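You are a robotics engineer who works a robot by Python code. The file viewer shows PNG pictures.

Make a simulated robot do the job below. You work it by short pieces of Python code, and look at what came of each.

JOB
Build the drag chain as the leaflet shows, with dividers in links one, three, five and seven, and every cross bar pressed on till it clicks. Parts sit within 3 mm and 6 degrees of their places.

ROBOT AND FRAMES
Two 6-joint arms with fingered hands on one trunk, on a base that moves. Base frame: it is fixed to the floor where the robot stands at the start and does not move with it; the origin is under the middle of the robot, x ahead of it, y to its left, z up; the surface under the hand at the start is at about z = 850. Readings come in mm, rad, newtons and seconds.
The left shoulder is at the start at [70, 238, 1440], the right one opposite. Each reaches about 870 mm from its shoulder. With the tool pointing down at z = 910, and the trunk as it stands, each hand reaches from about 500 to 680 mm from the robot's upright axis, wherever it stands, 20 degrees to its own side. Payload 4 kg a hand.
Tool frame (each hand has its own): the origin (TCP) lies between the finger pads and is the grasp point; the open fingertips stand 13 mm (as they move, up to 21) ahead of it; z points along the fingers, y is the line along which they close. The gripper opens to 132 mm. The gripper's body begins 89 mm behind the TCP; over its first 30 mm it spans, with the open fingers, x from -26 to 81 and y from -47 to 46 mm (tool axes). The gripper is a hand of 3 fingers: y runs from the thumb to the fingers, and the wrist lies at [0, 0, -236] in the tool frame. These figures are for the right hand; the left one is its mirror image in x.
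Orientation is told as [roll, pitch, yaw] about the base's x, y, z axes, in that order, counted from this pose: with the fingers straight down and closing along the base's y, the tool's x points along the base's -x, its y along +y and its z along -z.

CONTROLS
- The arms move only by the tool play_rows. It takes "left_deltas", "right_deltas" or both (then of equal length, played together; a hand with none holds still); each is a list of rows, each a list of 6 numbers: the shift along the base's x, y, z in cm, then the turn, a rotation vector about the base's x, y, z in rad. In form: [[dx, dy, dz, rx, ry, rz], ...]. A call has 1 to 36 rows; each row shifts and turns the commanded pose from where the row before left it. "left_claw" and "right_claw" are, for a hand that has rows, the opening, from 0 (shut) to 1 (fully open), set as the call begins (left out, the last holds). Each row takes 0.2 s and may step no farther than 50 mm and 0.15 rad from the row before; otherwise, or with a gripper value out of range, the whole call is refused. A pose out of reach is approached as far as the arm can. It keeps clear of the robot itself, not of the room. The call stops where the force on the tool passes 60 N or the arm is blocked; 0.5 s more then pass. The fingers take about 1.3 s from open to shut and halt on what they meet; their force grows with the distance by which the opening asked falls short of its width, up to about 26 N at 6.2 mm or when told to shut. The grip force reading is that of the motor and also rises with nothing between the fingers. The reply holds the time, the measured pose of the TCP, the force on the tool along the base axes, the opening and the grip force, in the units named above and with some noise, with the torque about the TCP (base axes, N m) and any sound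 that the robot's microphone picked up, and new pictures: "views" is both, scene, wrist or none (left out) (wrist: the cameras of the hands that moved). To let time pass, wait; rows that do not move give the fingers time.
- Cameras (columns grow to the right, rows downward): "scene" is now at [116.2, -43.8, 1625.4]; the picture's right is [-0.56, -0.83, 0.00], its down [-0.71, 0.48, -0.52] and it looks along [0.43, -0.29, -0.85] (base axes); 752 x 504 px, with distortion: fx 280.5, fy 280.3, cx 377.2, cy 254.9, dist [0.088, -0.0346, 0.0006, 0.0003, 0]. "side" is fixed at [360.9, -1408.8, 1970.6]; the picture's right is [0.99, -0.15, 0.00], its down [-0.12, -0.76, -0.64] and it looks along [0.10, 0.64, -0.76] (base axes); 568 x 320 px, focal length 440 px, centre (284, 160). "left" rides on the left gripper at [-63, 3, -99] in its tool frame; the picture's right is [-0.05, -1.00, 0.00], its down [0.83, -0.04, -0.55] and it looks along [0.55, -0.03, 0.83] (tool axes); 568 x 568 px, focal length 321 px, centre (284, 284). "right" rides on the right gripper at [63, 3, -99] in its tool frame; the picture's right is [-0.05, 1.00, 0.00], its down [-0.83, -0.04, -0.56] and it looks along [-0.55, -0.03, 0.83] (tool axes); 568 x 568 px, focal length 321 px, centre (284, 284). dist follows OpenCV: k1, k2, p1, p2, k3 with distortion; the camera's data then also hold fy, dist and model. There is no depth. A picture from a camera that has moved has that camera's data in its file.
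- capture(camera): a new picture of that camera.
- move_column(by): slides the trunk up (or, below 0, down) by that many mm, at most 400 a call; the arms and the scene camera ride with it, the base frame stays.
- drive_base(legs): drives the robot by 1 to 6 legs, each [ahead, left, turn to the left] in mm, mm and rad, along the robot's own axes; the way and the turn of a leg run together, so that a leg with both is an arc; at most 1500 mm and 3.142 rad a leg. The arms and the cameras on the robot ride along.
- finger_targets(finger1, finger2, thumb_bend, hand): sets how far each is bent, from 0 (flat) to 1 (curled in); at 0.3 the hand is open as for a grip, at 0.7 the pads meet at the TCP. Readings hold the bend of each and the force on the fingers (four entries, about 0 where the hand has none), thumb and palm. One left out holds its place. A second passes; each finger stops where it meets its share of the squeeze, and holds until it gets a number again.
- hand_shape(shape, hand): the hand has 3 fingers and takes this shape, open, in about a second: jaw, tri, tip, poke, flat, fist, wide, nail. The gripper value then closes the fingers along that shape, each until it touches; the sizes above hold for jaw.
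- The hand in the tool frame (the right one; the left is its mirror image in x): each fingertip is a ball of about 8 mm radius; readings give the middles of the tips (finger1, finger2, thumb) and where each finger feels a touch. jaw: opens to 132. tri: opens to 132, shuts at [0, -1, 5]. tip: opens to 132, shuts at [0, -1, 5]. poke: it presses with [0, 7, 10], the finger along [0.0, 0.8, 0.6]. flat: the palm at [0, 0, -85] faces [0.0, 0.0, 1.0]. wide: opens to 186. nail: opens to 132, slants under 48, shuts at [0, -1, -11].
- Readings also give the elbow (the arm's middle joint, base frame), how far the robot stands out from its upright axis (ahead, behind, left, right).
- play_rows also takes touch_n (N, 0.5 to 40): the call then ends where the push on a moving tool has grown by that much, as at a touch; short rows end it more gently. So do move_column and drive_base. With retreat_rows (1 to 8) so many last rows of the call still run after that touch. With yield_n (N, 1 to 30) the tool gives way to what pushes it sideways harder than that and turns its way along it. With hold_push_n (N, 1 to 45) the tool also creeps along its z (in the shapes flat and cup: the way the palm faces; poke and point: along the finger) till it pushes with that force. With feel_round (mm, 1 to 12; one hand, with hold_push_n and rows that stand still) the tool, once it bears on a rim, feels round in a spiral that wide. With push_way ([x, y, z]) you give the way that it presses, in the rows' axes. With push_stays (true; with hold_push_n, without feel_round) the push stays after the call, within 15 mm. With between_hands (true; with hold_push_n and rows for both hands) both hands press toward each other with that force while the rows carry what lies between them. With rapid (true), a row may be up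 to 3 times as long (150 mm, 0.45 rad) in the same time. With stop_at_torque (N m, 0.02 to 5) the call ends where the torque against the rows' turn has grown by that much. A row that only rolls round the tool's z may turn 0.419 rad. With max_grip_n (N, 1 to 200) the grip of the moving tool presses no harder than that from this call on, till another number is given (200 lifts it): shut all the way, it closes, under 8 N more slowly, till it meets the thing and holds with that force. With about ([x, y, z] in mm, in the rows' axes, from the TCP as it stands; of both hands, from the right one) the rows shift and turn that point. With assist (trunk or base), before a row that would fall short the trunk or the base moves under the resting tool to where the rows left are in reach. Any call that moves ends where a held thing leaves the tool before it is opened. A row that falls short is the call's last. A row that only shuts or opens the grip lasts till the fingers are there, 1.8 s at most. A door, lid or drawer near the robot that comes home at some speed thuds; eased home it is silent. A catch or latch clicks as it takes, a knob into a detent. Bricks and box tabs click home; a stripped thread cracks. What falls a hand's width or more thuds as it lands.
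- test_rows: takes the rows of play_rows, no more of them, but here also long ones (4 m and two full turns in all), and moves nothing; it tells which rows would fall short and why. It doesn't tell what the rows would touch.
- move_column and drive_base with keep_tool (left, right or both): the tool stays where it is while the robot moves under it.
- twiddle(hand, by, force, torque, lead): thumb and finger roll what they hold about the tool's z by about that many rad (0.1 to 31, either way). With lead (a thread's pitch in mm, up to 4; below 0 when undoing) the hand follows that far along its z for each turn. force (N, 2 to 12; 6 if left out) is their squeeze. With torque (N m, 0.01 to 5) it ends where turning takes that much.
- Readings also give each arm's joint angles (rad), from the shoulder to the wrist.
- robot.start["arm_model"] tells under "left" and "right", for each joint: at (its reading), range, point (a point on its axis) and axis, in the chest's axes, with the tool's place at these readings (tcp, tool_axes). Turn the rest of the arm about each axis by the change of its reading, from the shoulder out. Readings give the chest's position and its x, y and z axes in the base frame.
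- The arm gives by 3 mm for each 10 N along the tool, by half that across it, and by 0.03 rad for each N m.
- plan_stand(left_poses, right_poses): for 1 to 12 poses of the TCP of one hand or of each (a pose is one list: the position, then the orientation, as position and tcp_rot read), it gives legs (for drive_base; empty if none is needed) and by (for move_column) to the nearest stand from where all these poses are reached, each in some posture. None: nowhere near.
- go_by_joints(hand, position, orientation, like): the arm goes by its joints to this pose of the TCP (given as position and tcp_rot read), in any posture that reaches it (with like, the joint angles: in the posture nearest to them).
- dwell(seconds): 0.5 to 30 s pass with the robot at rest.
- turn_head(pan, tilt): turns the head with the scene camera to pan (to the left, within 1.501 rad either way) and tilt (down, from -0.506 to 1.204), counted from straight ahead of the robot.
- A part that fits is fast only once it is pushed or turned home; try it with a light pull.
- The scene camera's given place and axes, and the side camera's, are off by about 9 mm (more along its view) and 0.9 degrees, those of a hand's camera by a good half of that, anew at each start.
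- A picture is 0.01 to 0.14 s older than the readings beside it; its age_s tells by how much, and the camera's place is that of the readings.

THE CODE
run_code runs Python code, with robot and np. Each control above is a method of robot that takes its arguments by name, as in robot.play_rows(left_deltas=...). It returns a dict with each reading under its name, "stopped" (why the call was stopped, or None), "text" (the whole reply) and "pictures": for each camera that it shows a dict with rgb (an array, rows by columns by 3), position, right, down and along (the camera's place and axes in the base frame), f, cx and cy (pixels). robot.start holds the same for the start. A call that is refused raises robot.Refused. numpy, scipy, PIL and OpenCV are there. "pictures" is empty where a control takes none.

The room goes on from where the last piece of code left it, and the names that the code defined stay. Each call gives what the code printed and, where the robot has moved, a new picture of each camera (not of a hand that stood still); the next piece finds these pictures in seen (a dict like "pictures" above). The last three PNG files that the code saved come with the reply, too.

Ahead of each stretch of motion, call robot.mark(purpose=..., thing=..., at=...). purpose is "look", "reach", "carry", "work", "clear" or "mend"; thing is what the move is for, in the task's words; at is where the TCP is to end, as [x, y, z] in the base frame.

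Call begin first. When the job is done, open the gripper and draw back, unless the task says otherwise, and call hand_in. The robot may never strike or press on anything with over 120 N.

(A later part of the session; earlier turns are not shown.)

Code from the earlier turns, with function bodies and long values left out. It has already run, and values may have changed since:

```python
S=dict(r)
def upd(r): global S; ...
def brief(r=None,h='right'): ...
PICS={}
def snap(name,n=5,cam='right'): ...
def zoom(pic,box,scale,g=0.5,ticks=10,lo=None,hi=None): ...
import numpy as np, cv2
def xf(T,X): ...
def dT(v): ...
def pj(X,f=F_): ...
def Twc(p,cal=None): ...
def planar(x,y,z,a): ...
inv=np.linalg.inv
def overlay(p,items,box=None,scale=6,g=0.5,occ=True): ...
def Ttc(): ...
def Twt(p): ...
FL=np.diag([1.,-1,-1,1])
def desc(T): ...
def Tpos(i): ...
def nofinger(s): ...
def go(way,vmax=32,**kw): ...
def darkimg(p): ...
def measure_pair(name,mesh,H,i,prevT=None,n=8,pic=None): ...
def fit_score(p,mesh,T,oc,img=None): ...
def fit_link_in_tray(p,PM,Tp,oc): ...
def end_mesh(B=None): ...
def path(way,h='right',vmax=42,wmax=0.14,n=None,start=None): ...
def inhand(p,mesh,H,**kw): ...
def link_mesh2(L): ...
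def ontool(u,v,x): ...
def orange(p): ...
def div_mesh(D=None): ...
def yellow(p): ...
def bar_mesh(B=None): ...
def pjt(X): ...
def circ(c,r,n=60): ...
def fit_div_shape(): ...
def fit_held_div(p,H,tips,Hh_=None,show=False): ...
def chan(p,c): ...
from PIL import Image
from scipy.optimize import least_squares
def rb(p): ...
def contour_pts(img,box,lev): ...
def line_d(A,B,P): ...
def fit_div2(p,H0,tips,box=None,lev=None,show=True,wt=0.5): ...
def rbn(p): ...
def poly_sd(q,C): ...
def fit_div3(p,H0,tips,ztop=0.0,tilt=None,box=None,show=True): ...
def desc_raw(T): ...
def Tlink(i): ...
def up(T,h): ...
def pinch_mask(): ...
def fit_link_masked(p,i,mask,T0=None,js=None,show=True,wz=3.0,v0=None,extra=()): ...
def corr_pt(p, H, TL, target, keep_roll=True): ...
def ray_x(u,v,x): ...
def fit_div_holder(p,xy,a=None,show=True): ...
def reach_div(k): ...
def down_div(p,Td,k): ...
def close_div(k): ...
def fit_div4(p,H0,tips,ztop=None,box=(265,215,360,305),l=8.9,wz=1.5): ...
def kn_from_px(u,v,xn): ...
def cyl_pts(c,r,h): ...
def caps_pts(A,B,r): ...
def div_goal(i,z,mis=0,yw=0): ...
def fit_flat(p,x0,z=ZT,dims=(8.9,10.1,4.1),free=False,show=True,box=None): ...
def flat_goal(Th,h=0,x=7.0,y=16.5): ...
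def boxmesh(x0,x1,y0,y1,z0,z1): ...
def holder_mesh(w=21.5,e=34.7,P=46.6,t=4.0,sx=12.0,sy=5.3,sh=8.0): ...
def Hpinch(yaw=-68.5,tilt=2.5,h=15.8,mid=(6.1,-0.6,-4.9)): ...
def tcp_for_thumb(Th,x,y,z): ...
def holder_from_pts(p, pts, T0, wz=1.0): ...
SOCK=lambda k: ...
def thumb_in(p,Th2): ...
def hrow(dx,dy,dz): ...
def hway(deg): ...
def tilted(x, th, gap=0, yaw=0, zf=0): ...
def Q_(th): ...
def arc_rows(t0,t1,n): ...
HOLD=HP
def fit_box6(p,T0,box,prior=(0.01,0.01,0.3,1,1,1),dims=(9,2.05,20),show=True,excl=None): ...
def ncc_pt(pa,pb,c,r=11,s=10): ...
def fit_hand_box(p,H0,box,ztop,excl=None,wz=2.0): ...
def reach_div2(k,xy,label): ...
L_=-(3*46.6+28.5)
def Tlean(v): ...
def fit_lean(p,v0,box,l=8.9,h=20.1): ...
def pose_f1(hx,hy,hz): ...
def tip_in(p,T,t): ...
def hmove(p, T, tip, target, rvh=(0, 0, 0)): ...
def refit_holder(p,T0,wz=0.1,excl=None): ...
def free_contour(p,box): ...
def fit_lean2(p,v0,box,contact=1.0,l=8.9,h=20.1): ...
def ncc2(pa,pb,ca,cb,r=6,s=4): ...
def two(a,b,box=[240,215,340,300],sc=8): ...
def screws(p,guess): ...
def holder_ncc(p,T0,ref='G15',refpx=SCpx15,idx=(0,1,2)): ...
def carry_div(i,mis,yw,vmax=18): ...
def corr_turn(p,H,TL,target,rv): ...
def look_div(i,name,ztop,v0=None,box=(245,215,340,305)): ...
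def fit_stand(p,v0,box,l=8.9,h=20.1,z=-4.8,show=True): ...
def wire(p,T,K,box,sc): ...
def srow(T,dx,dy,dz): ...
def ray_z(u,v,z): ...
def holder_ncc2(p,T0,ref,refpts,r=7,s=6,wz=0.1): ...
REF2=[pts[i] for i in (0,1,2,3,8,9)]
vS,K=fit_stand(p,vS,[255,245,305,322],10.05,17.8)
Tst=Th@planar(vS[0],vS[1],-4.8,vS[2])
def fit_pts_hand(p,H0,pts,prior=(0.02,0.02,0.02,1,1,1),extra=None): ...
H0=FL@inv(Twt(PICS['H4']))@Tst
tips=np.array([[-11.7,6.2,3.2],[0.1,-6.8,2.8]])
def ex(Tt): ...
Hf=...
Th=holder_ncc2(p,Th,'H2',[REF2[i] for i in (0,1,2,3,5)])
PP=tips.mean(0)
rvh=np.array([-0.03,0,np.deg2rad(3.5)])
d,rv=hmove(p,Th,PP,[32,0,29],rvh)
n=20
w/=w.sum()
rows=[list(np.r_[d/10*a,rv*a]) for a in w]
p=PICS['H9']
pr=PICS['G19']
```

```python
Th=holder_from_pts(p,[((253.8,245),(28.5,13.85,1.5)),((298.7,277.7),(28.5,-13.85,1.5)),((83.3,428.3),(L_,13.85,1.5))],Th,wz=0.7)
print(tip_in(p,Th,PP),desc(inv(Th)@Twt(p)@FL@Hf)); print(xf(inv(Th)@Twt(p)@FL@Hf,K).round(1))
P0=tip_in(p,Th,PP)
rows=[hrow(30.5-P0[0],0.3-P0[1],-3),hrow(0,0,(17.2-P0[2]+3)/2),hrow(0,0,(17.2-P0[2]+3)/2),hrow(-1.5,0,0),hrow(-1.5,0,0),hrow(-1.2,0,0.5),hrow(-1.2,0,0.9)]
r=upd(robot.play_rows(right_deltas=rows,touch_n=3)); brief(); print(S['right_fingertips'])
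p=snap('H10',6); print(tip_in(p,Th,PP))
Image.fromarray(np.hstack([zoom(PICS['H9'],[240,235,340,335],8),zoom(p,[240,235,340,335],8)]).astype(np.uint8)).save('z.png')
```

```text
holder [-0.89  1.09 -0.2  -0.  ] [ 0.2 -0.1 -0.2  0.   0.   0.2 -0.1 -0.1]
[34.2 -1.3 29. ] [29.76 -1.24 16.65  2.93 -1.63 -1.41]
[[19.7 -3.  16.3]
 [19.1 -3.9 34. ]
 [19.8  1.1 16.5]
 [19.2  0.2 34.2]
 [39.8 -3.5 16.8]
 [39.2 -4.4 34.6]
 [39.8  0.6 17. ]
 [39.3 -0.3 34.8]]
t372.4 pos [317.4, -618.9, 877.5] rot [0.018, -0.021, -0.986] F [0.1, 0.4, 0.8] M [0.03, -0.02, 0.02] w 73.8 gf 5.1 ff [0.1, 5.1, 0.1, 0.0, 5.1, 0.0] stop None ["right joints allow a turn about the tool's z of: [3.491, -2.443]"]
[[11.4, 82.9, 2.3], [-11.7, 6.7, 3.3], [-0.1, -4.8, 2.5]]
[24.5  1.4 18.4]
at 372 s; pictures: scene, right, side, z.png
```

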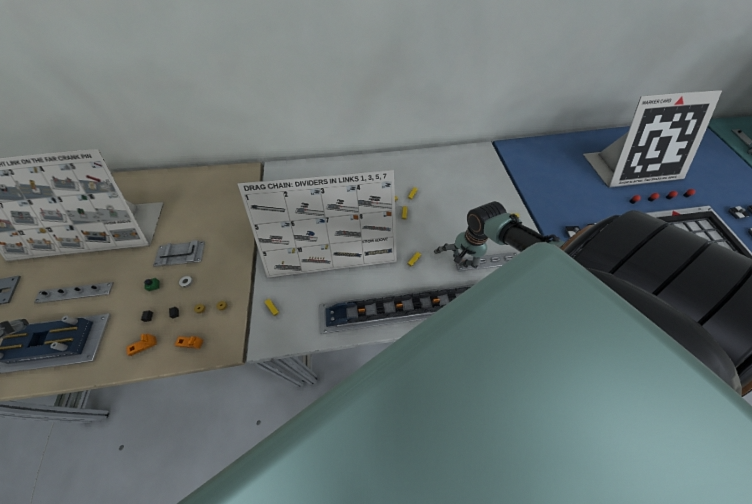

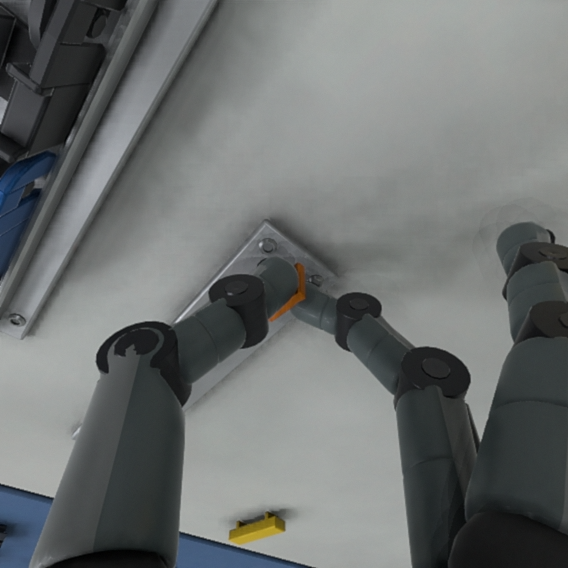

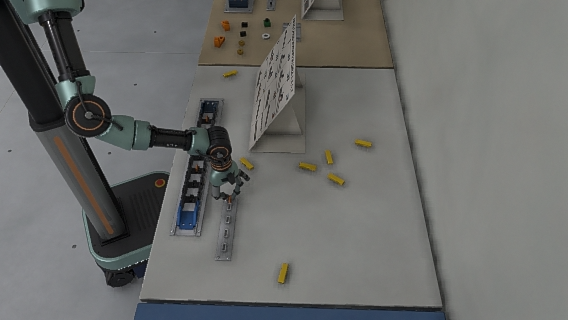

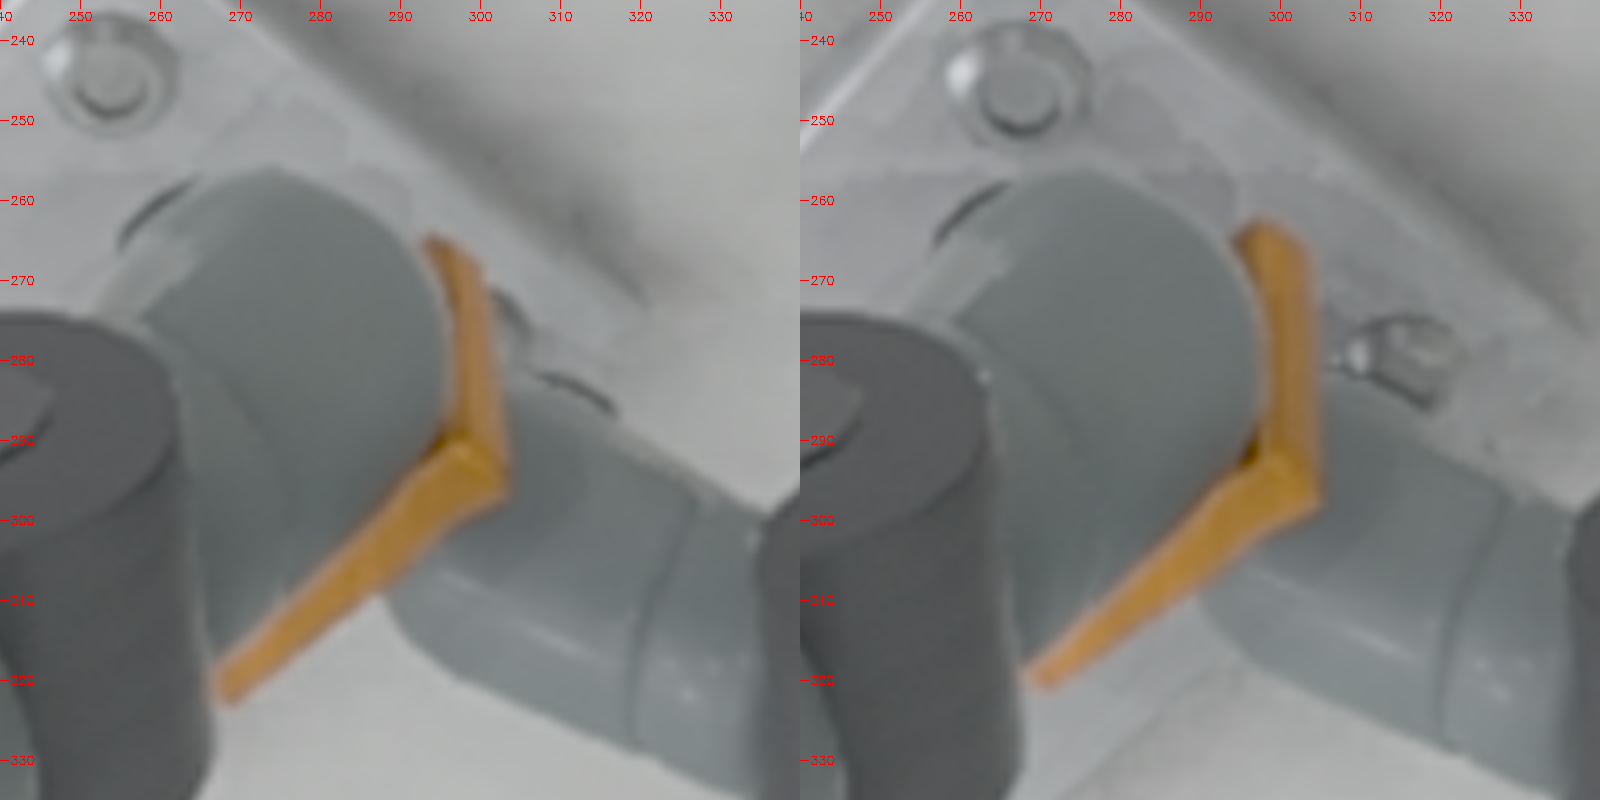

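```python
Th=holder_from_pts(p,[((267.6,246.5),(28.5,13.85,1.5)),((315.8,281),(28.5,-13.85,1.5))],Th,wz=0.7)
tips=np.array([[-11.7,6.7,3.3],[0,-6,2.6]]); PP=tips.mean(0)
def ex(Tt):
    L=xf(inv(Tt),tips); return [L[:,1].mean()*1.0,(L[:,2].mean()-13)*0.6]
Hf2=fit_pts_hand(p,Hf,[((305.7,298),(10.05,-2.05,17.8)),((303.7,265.6),(10.05,-2.05,0)),((297.3,261.6),(10.05,2.05,0)),((271.3,322),(-10.05,-2.05,17.8)),((298.5,291),(10.05,2.05,17.8))],extra=ex)
print(desc(Hf2),xf(inv(FL@Hf2),tips).round(1)); D_=inv(Th)@Twt(p)@FL@Hf2
print(tip_in(p,Th,PP),desc(D_),'E in divider',xf(inv(D_),np.array([[12,0,8.]])).round(1))
Image.fromarray(wire(p,Twt(p)@FL@Hf2,K,[240,245,330,335],10).astype(np.uint8)).save('z.png')
```

```text
holder [-1.12  0.94  0.17  0.  ] [ 0.5 -0.5 -0.6  0.5  0.1  0.2]
[ 0.3 -1.   0.3  0.6 -0.3 -0.5 -0.2 -0.1 -0.3  0.8]
[ -7.09   2.17 -15.34   6.84  -7.15 -46.01] [[ 4.6 -8.  12.6]
 [ 3.7  9.2 11.4]]
[26.1 -0.  18.3] [23.42  0.53  5.89  5.08 -7.13 -1.44] E in divider [[-11.   -0.5   3.6]]
at 372 s; pictures: z.png
```

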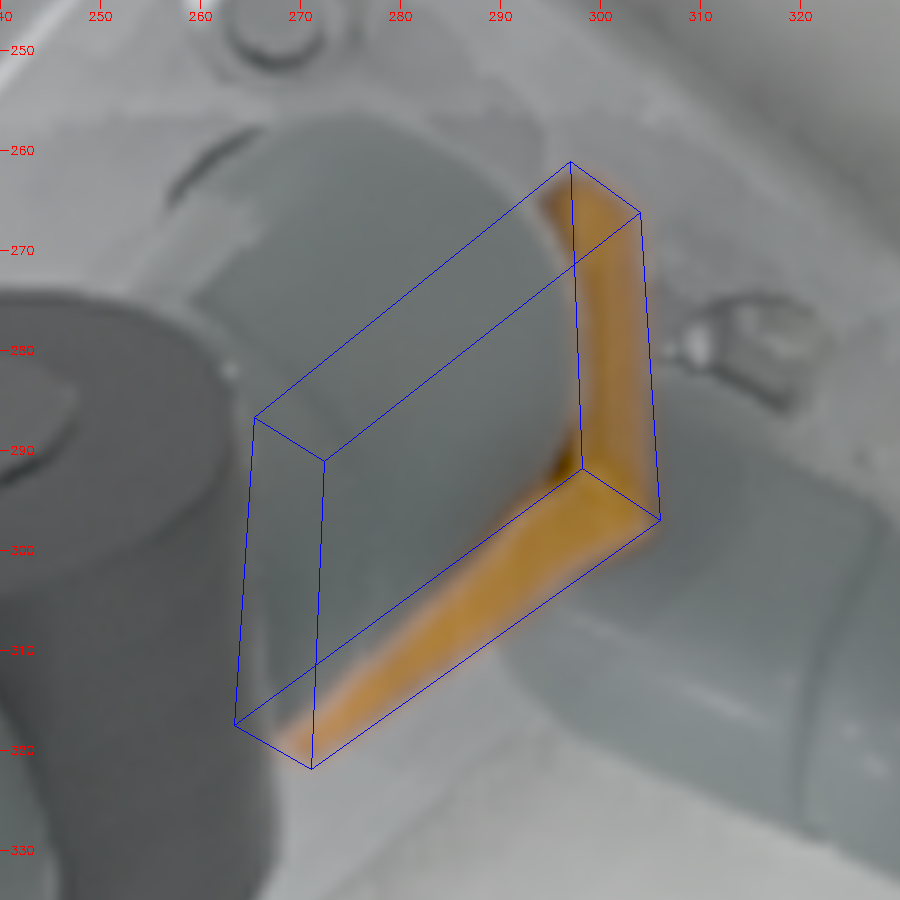

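```python
def arc_rows(P0,phis,r):
    rows=[]; pp=np.array([P0[0],P0[2]])
    for ph,rr in zip(phis,np.broadcast_to(r,len(phis))):
        q=np.array([12,8])+rr*np.array([np.cos(np.deg2rad(ph)),np.sin(np.deg2rad(ph))]); rows.append(hrow(q[0]-pp[0],0,q[1]-pp[1])); pp=q
    return rows
r=upd(robot.play_rows(right_deltas=arc_rows(tip_in(p,Th,PP),[43,51,59,67],16.8),touch_n=5)); brief(); print(S['right_fingertips'])
p=snap('H11',6); print(tip_in(p,Th,PP))
Image.fromarray(zoom(p,[240,205,350,335],8).astype(np.uint8)).save('z.png')
```

```text
t373.7 pos [317.0, -627.0, 881.5] rot [0.018, -0.021, -0.986] F [-0.6, 1.7, 1.0] M [0.07, -0.02, 0.0] w 72.1 gf 5.2 ff [0.1, 4.9, 0.1, 0.1, 4.9, 0.0] stop None ["right joints allow a turn about the tool's z of: [3.491, -2.443]"]
[[11.4, 82.9, 2.3], [-11.9, 7.8, 3.9], [0.2, -3.7, 2.4]]
[18.7  0.3 23.3]
at 374 s; pictures: scene, right, side, z.png
```

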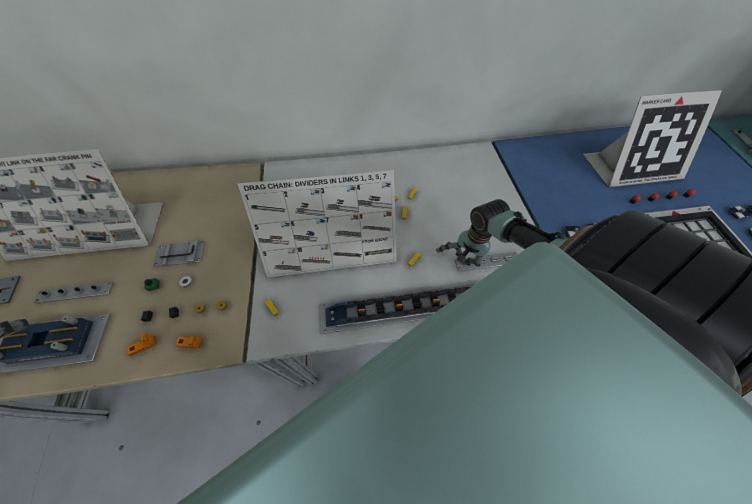

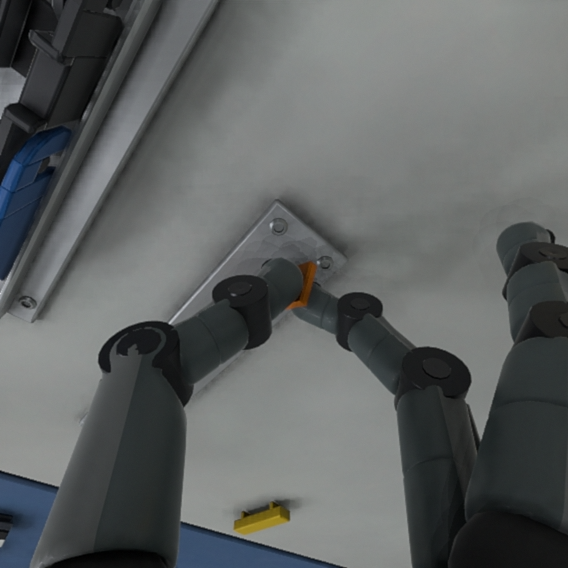

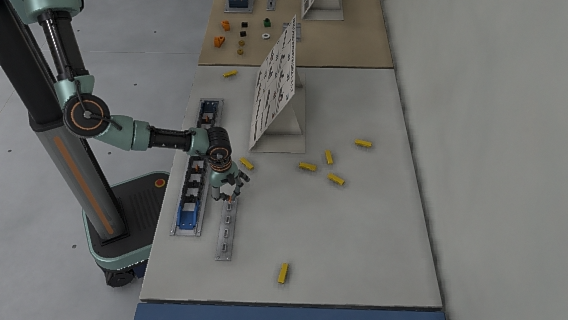

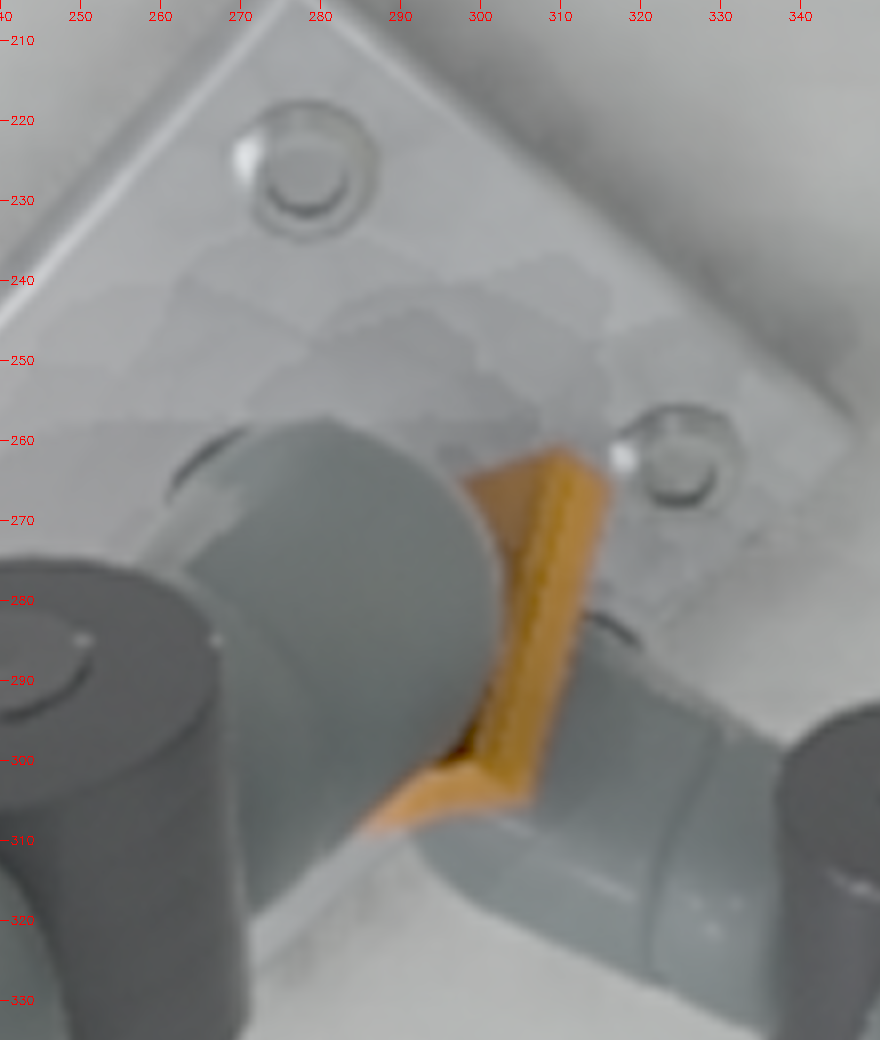

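```python
def fit_pl_hand(p,H0,pts,lines,ex,prior=(0.02,0.02,0.02,1,1,1)):
    T0=inv(Ttc())@FL@H0; P=np.array([a for a,b in pts],float); X=np.array([b for a,b in pts],float)
    def f(v):
        T=T0@dT(v); r=list((pj(xf(T,X))-P).ravel())
        for q,a,b in lines:
            e=pj(xf(T,np.array([a,b],float))); r.append(line_d(e[0],e[1],np.array([q],float))[0])
        return np.r_[r,ex(Ttc()@T),v*prior]
    o=least_squares(f,np.zeros(6),x_scale=[1,1,1,.03,.03,.03]); print(o.fun[:-6].round(1))
    return FL@Ttc()@T0@dT(o.x)
Th=holder_from_pts(p,[((278.3,227),(28.5,13.85,1.5)),((324.7,263.6),(28.5,-13.85,1.5))],Th,wz=0.7)
tips=np.array([[-11.9,7.6,3.7],[0.1,-4.3,2.5]]); PP=tips.mean(0)
def ex(Tt):
    L=xf(inv(Tt),tips); return [(L[:,1].mean()-0.5)*1.5,(L[:,2].mean()-12.3)*0.3]
H0=Hf2@planar(4.2,0,12,0)@dT([0,0,0,0,-0.5,0])@planar(-4.2,0,-12,0)
Hf3=fit_pl_hand(p,H0,[((306.5,306),(10.05,-2.05,17.8)),((298.5,300.3),(10.05,2.05,17.8)),((317.2,265),(10.05,-2.05,0)),((310,259.6),(10.05,2.05,0))],[((297.7,265.2),(10,2.05,0),(-10,2.05,0)),((288,309.6),(10,-2.05,17.8),(-10,-2.05,17.8))],ex)
print(desc(Hf3),xf(inv(FL@Hf3),tips).round(1)); D_=inv(Th)@Twt(p)@FL@Hf3
print(tip_in(p,Th,PP),desc(D_),'E in divider',xf(inv(D_),np.array([[12,0,8.]])).round(1)); print(xf(D_,K).round(1))
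Image.fromarray(wire(p,Twt(p)@FL@Hf3,K,[240,245,330,335],10).astype(np.uint8)).save('z.png')
```

```text
holder [0.26 1.28 0.02 0.  ] [ 0.1 -0.1 -0.1  0.1  0.   0. ]
[ 0.1 -0.6 -0.1  0.3  0.3  0.1 -0.1  0.4 -0.3  0.1 -0.  -0.3]
[ -2.26  -3.87 -13.64   8.3  -32.63 -46.84] [[ 2.1 -8.  11.7]
 [ 2.3  8.9 10.5]]
[19.3 -2.  23.1] [ 23.45  -1.31  12.52   6.31 -32.5   -1.38] E in divider [[-12.1   1.3   2.2]]
[[15.  -3.1  6.9]
 [ 5.5 -4.9 21.9]
 [14.9  0.9  7.3]
 [ 5.4 -0.8 22.2]
 [32.  -3.5 17.7]
 [22.4 -5.3 32.7]
 [31.8  0.5 18.1]
 [22.3 -1.2 33. ]]
at 374 s; pictures: z.png
```

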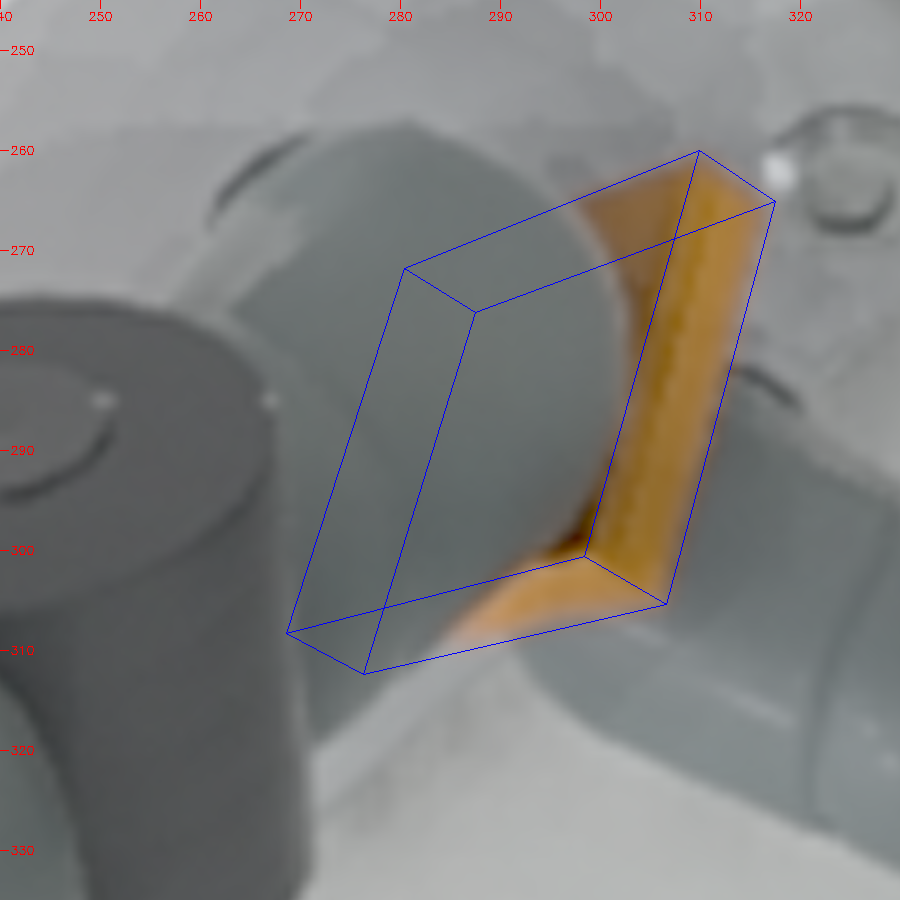

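```python
Et=xf(inv(Twt(p))@Th,np.array([[12,-1,8.]]))
for wt in (0.3,1.0):
    def ex(Tt):
        L=xf(inv(Tt),tips); return [(L[:,1].mean()-0.5)*wt,(xf(inv(Tt),Et)[0,0]+9.6)*2]
    Hf3=fit_pl_hand(p,Hf3,[((306.5,306),(10.05,-2.05,17.8)),((298.5,300.3),(10.05,2.05,17.8)),((317.2,265),(10.05,-2.05,0)),((310,259.6),(10.05,2.05,0))],[((297.7,265.2),(10,2.05,0),(-10,2.05,0)),((288,309.6),(10,-2.05,17.8),(-10,-2.05,17.8))],ex)
    print(desc(Hf3),xf(inv(FL@Hf3),tips).round(1)); D_=inv(Th)@Twt(p)@FL@Hf3
    print(tip_in(p,Th,PP),desc(D_),'E in divider',xf(inv(D_),np.array([[12,0,8.]])).round(1))
print(ray_z(280.5,280.5,2.5), ray_z(311,302.5,3.7), S.get('right_touch'))
Image.fromarray(wire(p,Twt(p)@FL@Hf3,K,[240,245,330,335],10).astype(np.uint8)).save('z.png')
```

```text
[ 0.2 -1.  -0.1  0.4  0.2  0.  -0.4  0.8  0.1 -0.3  0.6 -0.2]
[ -3.89  -4.38 -16.45   8.32 -34.79 -44.36] [[ 4.4 -6.  13.5]
 [ 5.3 10.8 11.8]]
[19.3 -2.  23.1] [ 22.63  -2.9    9.77   6.28 -34.58   1.18] E in divider [[-9.7  3.6  4.2]]
[ 0.  -1.  -0.   0.1 -0.2  0.3 -0.5  0.9 -0.1 -0.4  1.4 -0.8]
[ -3.73  -3.89 -15.96   8.9  -32.96 -46.87] [[ 4.3 -6.6 13. ]
 [ 4.5 10.3 11.7]]
[19.3 -2.  23.1] [ 22.4   -2.42  10.24   6.9  -32.83  -1.4 ] E in divider [[-10.    2.6   3.5]]
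[-0.26 -3.34  2.5 ] [-12.4    8.43   3.7 ] [None, [-7.7, 4.0, 2.7], [-4.9, 1.4, 3.2]]
at 374 s; pictures: z.png
```

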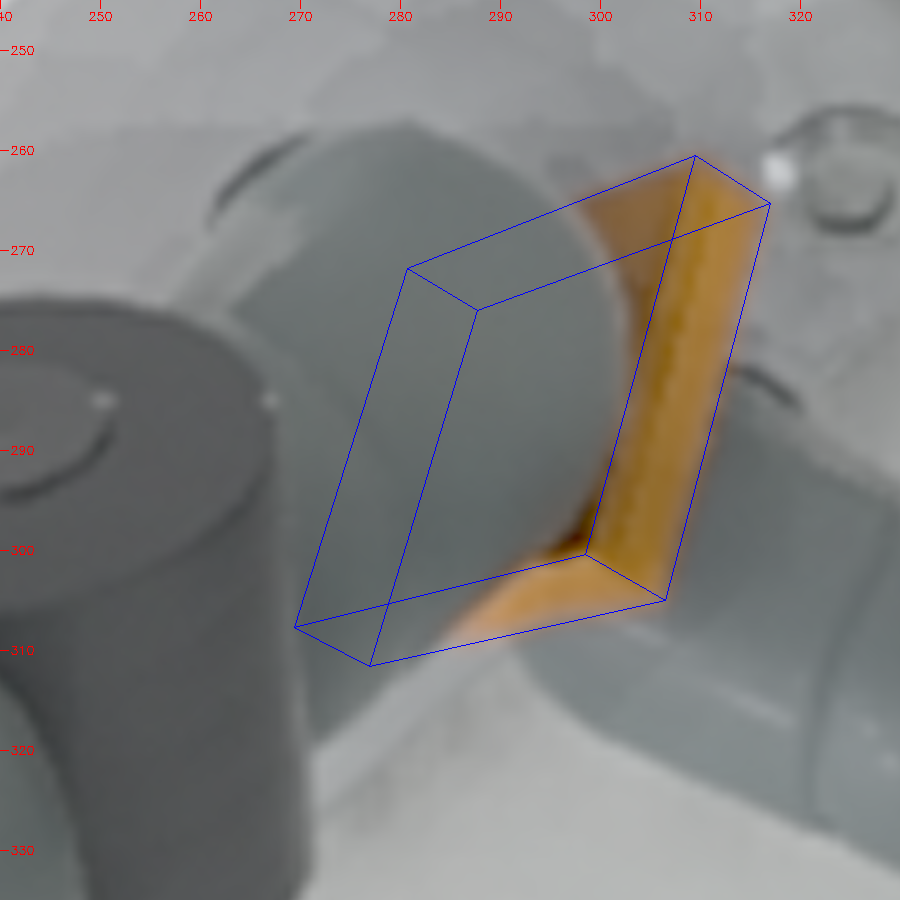

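```python
P0=tip_in(p,Th,PP); rows=arc_rows(P0,[73,82,91,99,107],[16.7,16.5,16.3,16.1,15.9])
rvw=Th[:3,:3]@np.array([-0.08,0,0.0]); lever=Twt(p)[:3,:3]@PP
for k in range(5):
    rows[k]=list(np.array(rows[k])+np.r_[(Th[:3,:3]@np.array([0,2.6,0])-np.cross(rvw,lever))/50,rvw/5])
r=upd(robot.play_rows(right_deltas=rows,touch_n=5)); brief(); print(S['right_fingertips'],S.get('right_touch'))
p=snap('H12',6); print(tip_in(p,Th,PP))
Image.fromarray(zoom(p,[250,185,370,335],7).astype(np.uint8)).save('z.png')
```

```text
t375.2 pos [311.7, -637.3, 882.1] rot [0.08, -0.075, -0.986] F [0.6, 0.7, 2.1] M [0.04, -0.03, 0.01] w 71.6 gf 5.0 ff [0.0, 5.2, 0.0, 0.0, 5.3, 0.1] stop None ["right joints allow a turn about the tool's z of: [3.316, -2.443]"]
[[11.4, 82.9, 2.3], [-11.9, 7.8, 3.9], [0.5, -3.1, 0.8]] [None, [-7.9, 4.0, 2.6], [-5.1, 1.3, 2.4]]
[ 8.6 -1.5 24. ]
at 375 s; pictures: scene, right, side, z.png
```

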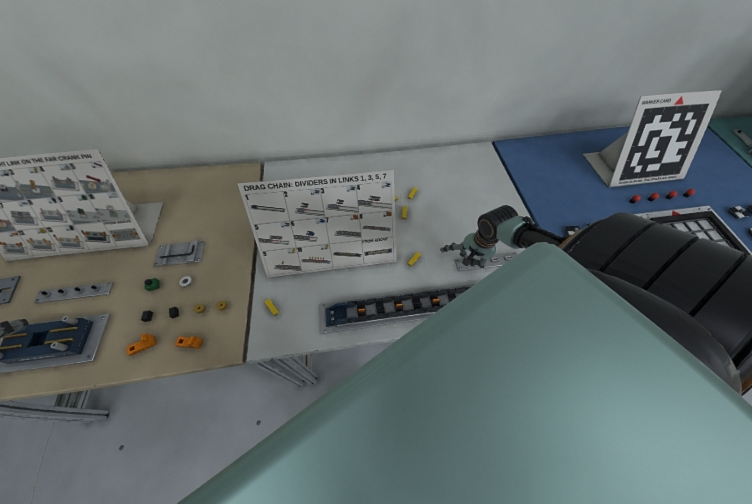

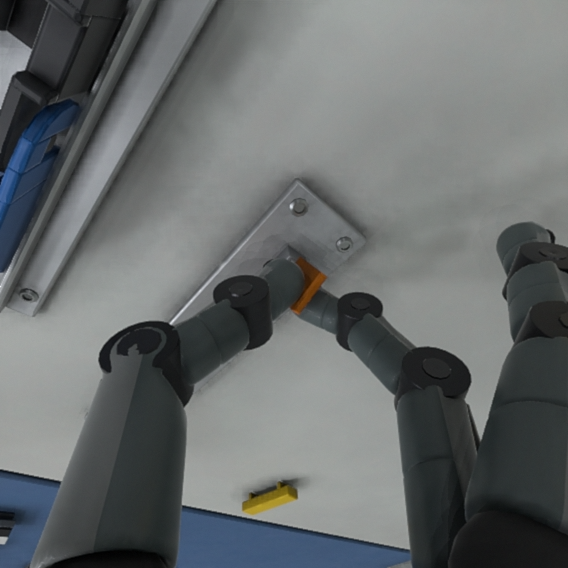

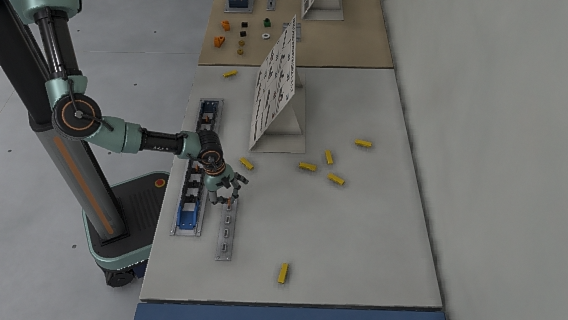

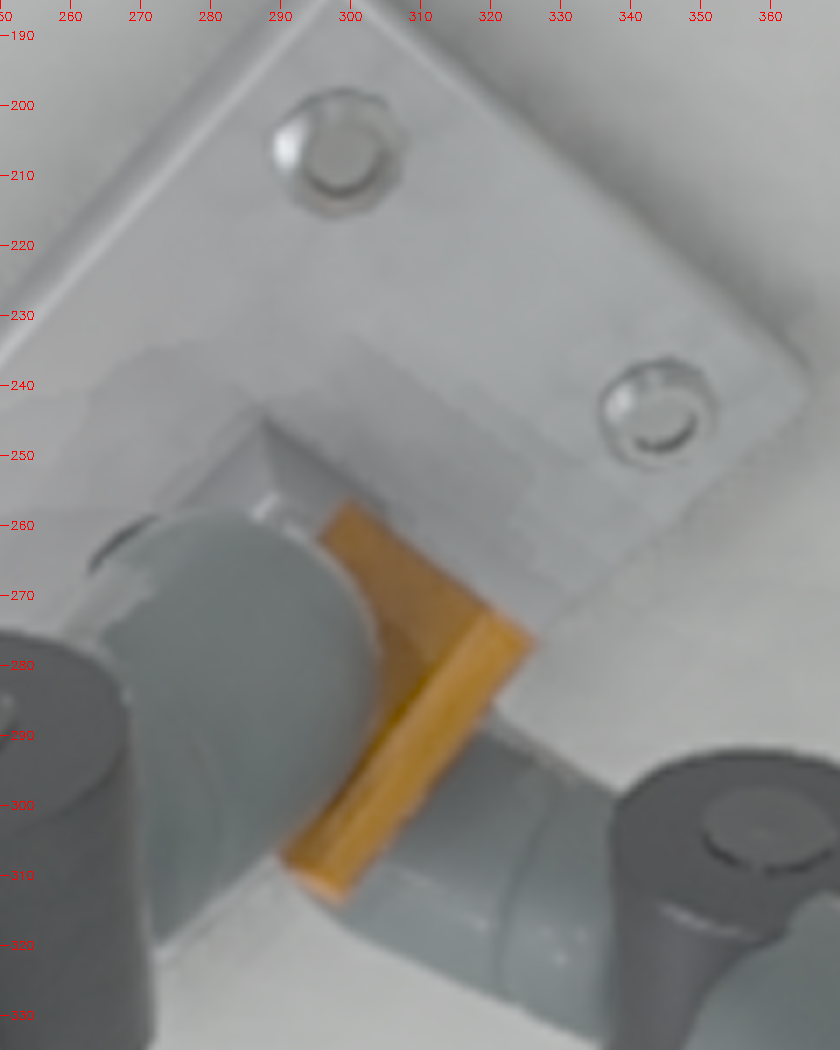

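```python
Th=holder_from_pts(p,[((298.7,207.5),(28.5,13.85,1.5)),((344.2,245),(28.5,-13.85,1.5)),((288.8,255),(12,5.3,8)),((287.7,244.7),(12,5.3,0))],Th,wz=0.7)
tips=np.array([[-12.1,8.2,3.7],[0.1,-3.2,1.8]]); PP=tips.mean(0)
Et=xf(inv(Twt(p))@Th,np.array([[12,-1,8.]]))
H0=Hf3@planar(4.4,0,12.4,0)@dT([0,0,0,0,-0.68,0])@planar(-4.4,0,-12.4,0)
pts12=[((298.5,314.9),(10.05,-2.05,17.8)),((289.8,308),(10.05,2.05,17.8)),((327.2,277),(10.05,-2.05,0)),((320,270.8),(10.05,2.05,0)),((299.8,256),(-10.05,2.05,0))]
for wt,we in ((1.0,0.1),(0.5,2)):
    def ex(Tt):
        L=xf(inv(Tt),tips); return [(L[:,1].mean()-0.5)*wt,(xf(inv(Tt),Et)[0,0]+9.4)*we]
    Hf4=fit_pl_hand(p,H0,pts12,[((295.5,262),(-10.05,2.05,0),(-10.05,2.05,17))],ex)
    print(desc(Hf4),xf(inv(FL@Hf4),tips).round(1)); D_=inv(Th)@Twt(p)@FL@Hf4
    UP=planar(-10.05,0,8.9,0)@dT([0,0,0,0,np.pi/2,0])
    print(tip_in(p,Th,PP),'upright frame',desc(D_@UP),'E in divider',xf(inv(D_),np.array([[12,0,8.]])).round(1))
Image.fromarray(wire(p,Twt(p)@FL@Hf4,K,[255,235,345,325],10).astype(np.uint8)).save('z.png')
```

```text
holder [ 1.22 -1.9   0.17  0.  ] [ 0.4  0.3  0.   0.1 -0.  -0.4 -0.5 -0.   0.1  0.1]
[-0.5 -1.   0.5  0.8  0.1 -0.2 -0.1  0.2  0.1  0.2 -0.  -0.3 -0.2]
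[  1.51  -9.73  -9.09  15.59 -67.26 -60.76] [[ 1.9 -8.2 12.1]
 [ 2.1  8.6 12. ]]
[ 7.9 -0.2 24.3] upright frame [ 6.31 -0.42 11.94 -0.27 21.79 -1.83] E in divider [[-11.6   0.6   2.2]]
[-0.4 -1.5  0.8  0.4 -0.3  0.1 -0.2  0.6 -0.   0.4 -0.1  0.4 -0.4]
[  0.26  -9.77 -11.    17.25 -67.18 -62.65] [[ 4.  -7.  12. ]
 [ 4.   9.8 11.9]]
[ 7.9 -0.2 24.3] upright frame [ 5.46 -1.39 10.1   0.42 21.66 -1.93] E in divider [[-9.6  1.6  2.1]]
at 375 s; pictures: z.png
```

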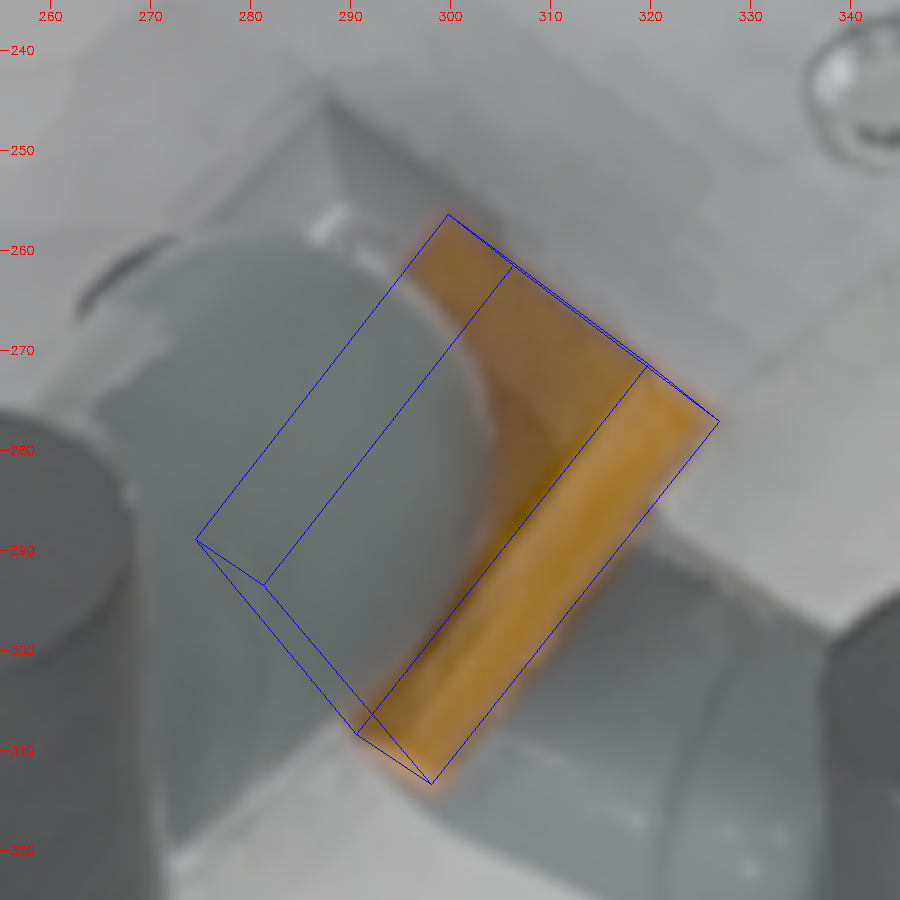

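```python
P0=tip_in(p,Th,PP); rows=arc_rows(P0,[112,119,125.5],[16.4,16.1,15.9])
rvw=Th[:3,:3]@np.array([0,0,0.025]); lever=Twt(p)[:3,:3]@PP
for k in range(3):
    rows[k]=list(np.array(rows[k])+np.r_[(Th[:3,:3]@np.array([0,0.8,0])-np.cross(rvw,lever))/30,rvw/3])
r=upd(robot.play_rows(right_deltas=rows,touch_n=3.5)); brief(); print(S['right_fingertips'],S.get('right_touch'))
p=snap('H13',6); print(tip_in(p,Th,PP))
Image.fromarray(zoom(p,[260,185,380,335],7).astype(np.uint8)).save('z.png')
```

```text
t376.2 pos [308.2, -642.7, 879.4] rot [0.076, -0.075, -0.964] F [-0.5, -0.8, 3.7] M [0.01, -0.03, 0.02] w 71.6 gf 5.2 ff [0.0, 5.7, 0.0, 0.1, 5.4, 0.0] stop None ["right joints allow a turn about the tool's z of: [3.491, -2.443]"]
[[11.4, 82.9, 2.3], [-11.9, 7.8, 3.9], [0.5, -3.1, 0.8]] [None, [-7.8, 4.0, 3.6], [-4.8, 1.7, 1.7]]
[ 1.3  2.  21.7]
at 376 s; pictures: scene, right, side, z.png
```

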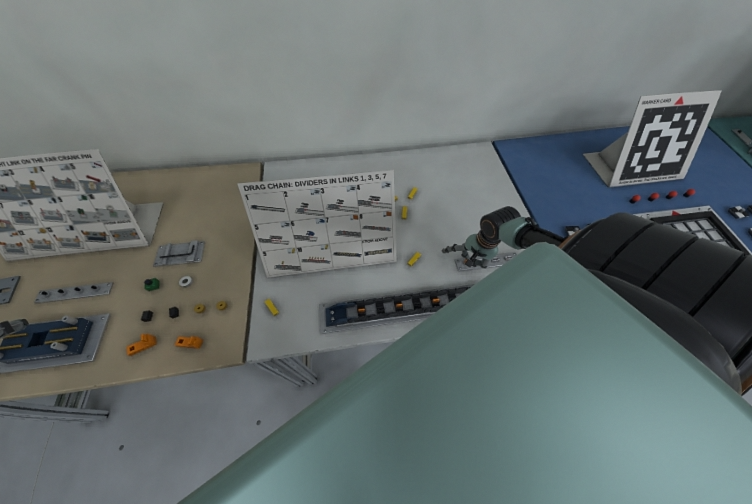

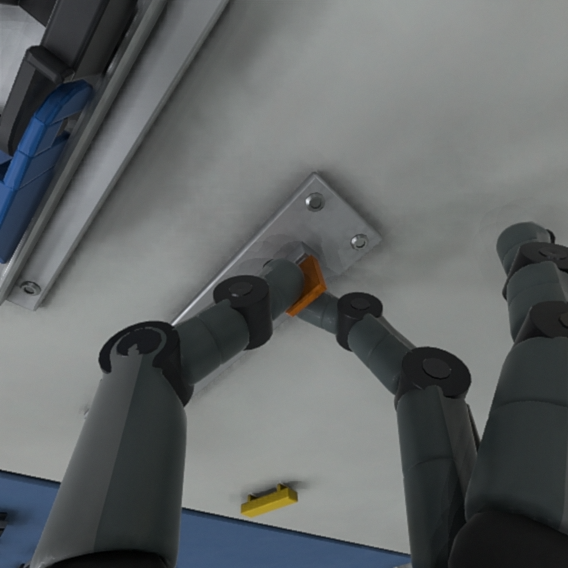

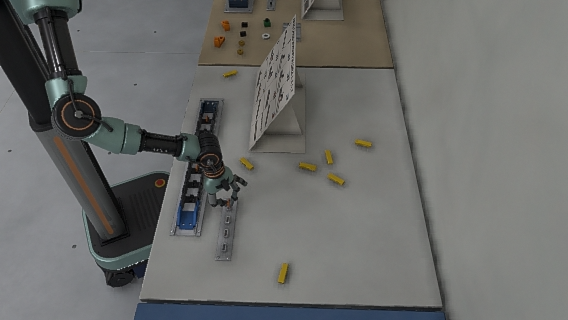

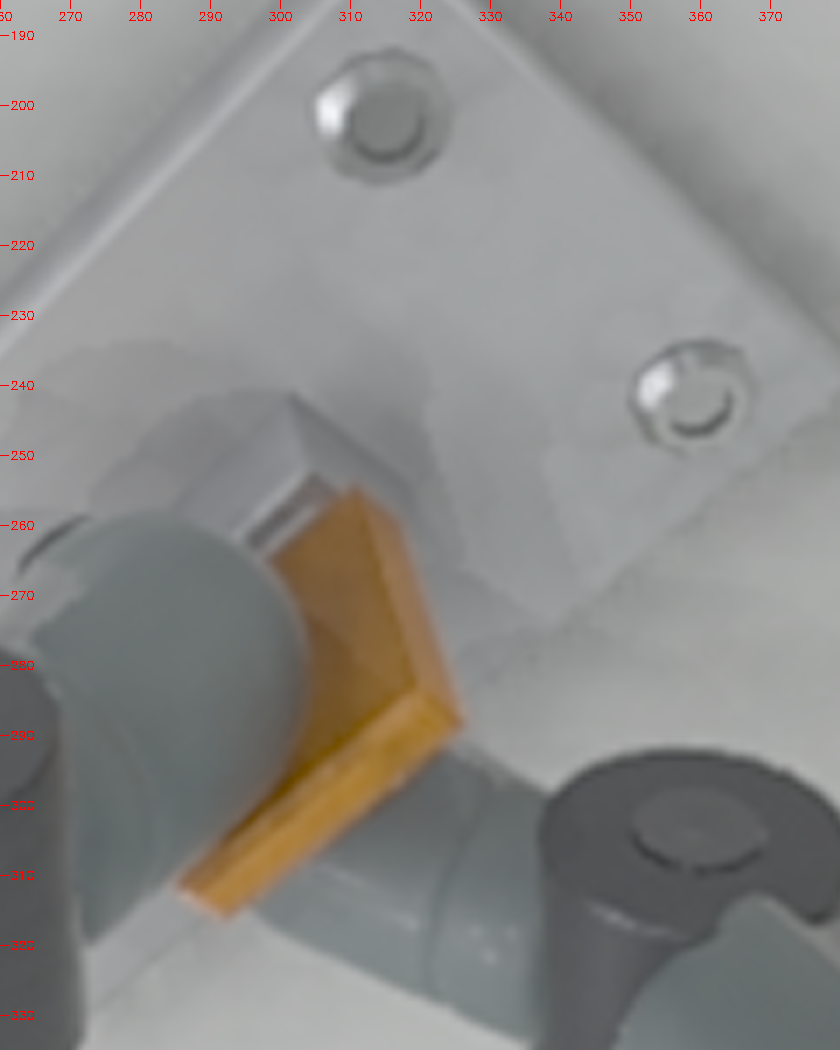

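```python
Th=holder_from_pts(p,[((314.8,202.5),(28.5,13.85,1.5)),((359.3,242.3),(28.5,-13.85,1.5)),((304.3,251.7),(12,5.3,8)),((301.7,241.3),(12,5.3,0))],Th,wz=0.7)
KU=np.array([[sx*8.9,sy*2.05,z] for sx in (-1,1) for sy in (-1,1) for z in (0,20.1)])
H0=Hf4@planar(4,0,12,0)@dT([0,0,0,0,-0.37,0])@planar(-4,0,-12,0)@UP
Et=xf(inv(Twt(p))@Th,np.array([[11.5,0,8.]]))
pts13=[((292.5,316.8),(-8.9,-2.05,20.1)),((284.7,311),(-8.9,2.05,20.1)),((327,288),(8.9,-2.05,20.1)),((319.3,282.3),(8.9,2.05,20.1)),((310.7,253.7),(8.9,2.05,0)),((317.3,259),(8.9,-2.05,0))]
for wt,we in ((1.0,0.1),(0.5,2)):
    def ex(Tt):
        L=xf(inv(Tt),tips); return [(L[:,1].mean()-0.5)*wt,(xf(inv(Tt),Et)[0,2]-0.8)*we]
    HU=fit_pl_hand(p,H0,pts13,[((299,264.8),(-8.9,2.05,0),(8.9,2.05,0))],ex)
    print(desc(HU),xf(inv(FL@HU),tips).round(1)); D_=inv(Th)@Twt(p)@FL@HU
    print(tip_in(p,Th,PP),'in holder',desc(D_))
im=wire(p,Twt(p)@FL@HU,KU,[265,235,345,325],10)
Image.fromarray(np.hstack([im,overlay(p,[(HOLD,Th)],box=[265,235,345,325],scale=10,occ=False)]).astype(np.uint8)).save('z.png')
```

```text
holder [-0.5   0.09  0.02  0.  ] [ 0.9  0.6  0.3  0.2 -0.8 -0.6 -0.4 -0.2  0.   0.3]
[ 0.  -0.3  0.2  0.3 -0.2  0.1  0.  -0.2  0.1 -0.   0.2  0.3  0.4 -0.1 -0.2]
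[ -3.61  -4.22 -14.52   4.98   2.34 -46.74] [[-3.4 -8.  11.4]
 [-3.4  8.8 11.9]]
[ 1.8  1.9 21.7] in holder [ 4.67  1.12  9.92 -1.17  2.2  -1.33]
[ 0.3 -1.1  0.7 -0.3 -0.5  0.2 -0.1  0.2 -0.1  0.3 -0.2  0.5  0.3  0.7 -0.6]
[ -4.98  -4.24 -16.82   5.74   2.09 -47.02] [[-2.4 -6.6 13.8]
 [-2.5 10.2 14. ]]
[ 1.8  1.9 21.7] in holder [ 3.73 -0.12  7.74 -0.41  1.92 -1.58]
at 376 s; pictures: z.png
```

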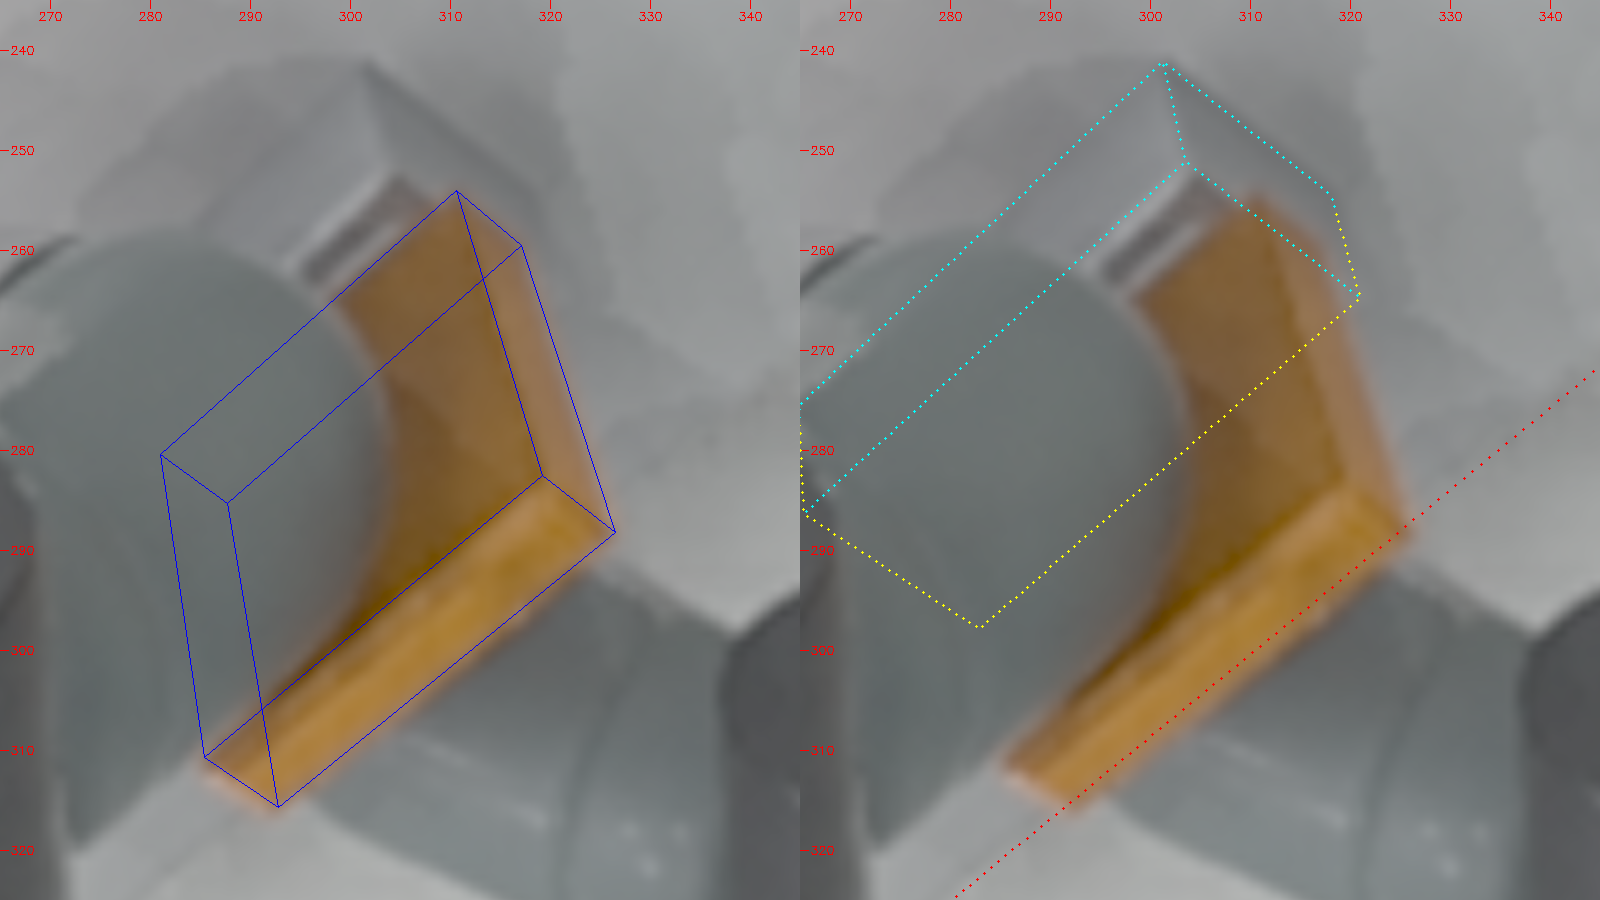

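```python
rvw=Th[:3,:3]@np.array([0,-0.015,0.015]); lever=Twt(p)[:3,:3]@(PP+[0,0,14])
rows=[hrow(0,0,2.0),list(np.array(hrow(-2.0,0,0.4))+np.r_[-np.cross(rvw,lever)/10,rvw]),hrow(-1.8,0,0)]
r=upd(robot.play_rows(right_deltas=rows)); brief()
p=snap('H14',6)
Image.fromarray(zoom(p,[260,185,380,335],7).astype(np.uint8)).save('z.png')
```

```text
t377.0 pos [308.1, -647.4, 879.6] rot [0.087, -0.065, -0.951] F [-0.5, -0.2, -0.2] M [0.02, 0.03, 0.01] w 72.0 gf 5.7 ff [0.0, 5.2, 0.1, 0.0, 5.3, 0.0] stop None ["right joints allow a turn about the tool's z of: [3.491, -2.443]"]
at 377 s; pictures: scene, right, side, z.png
```

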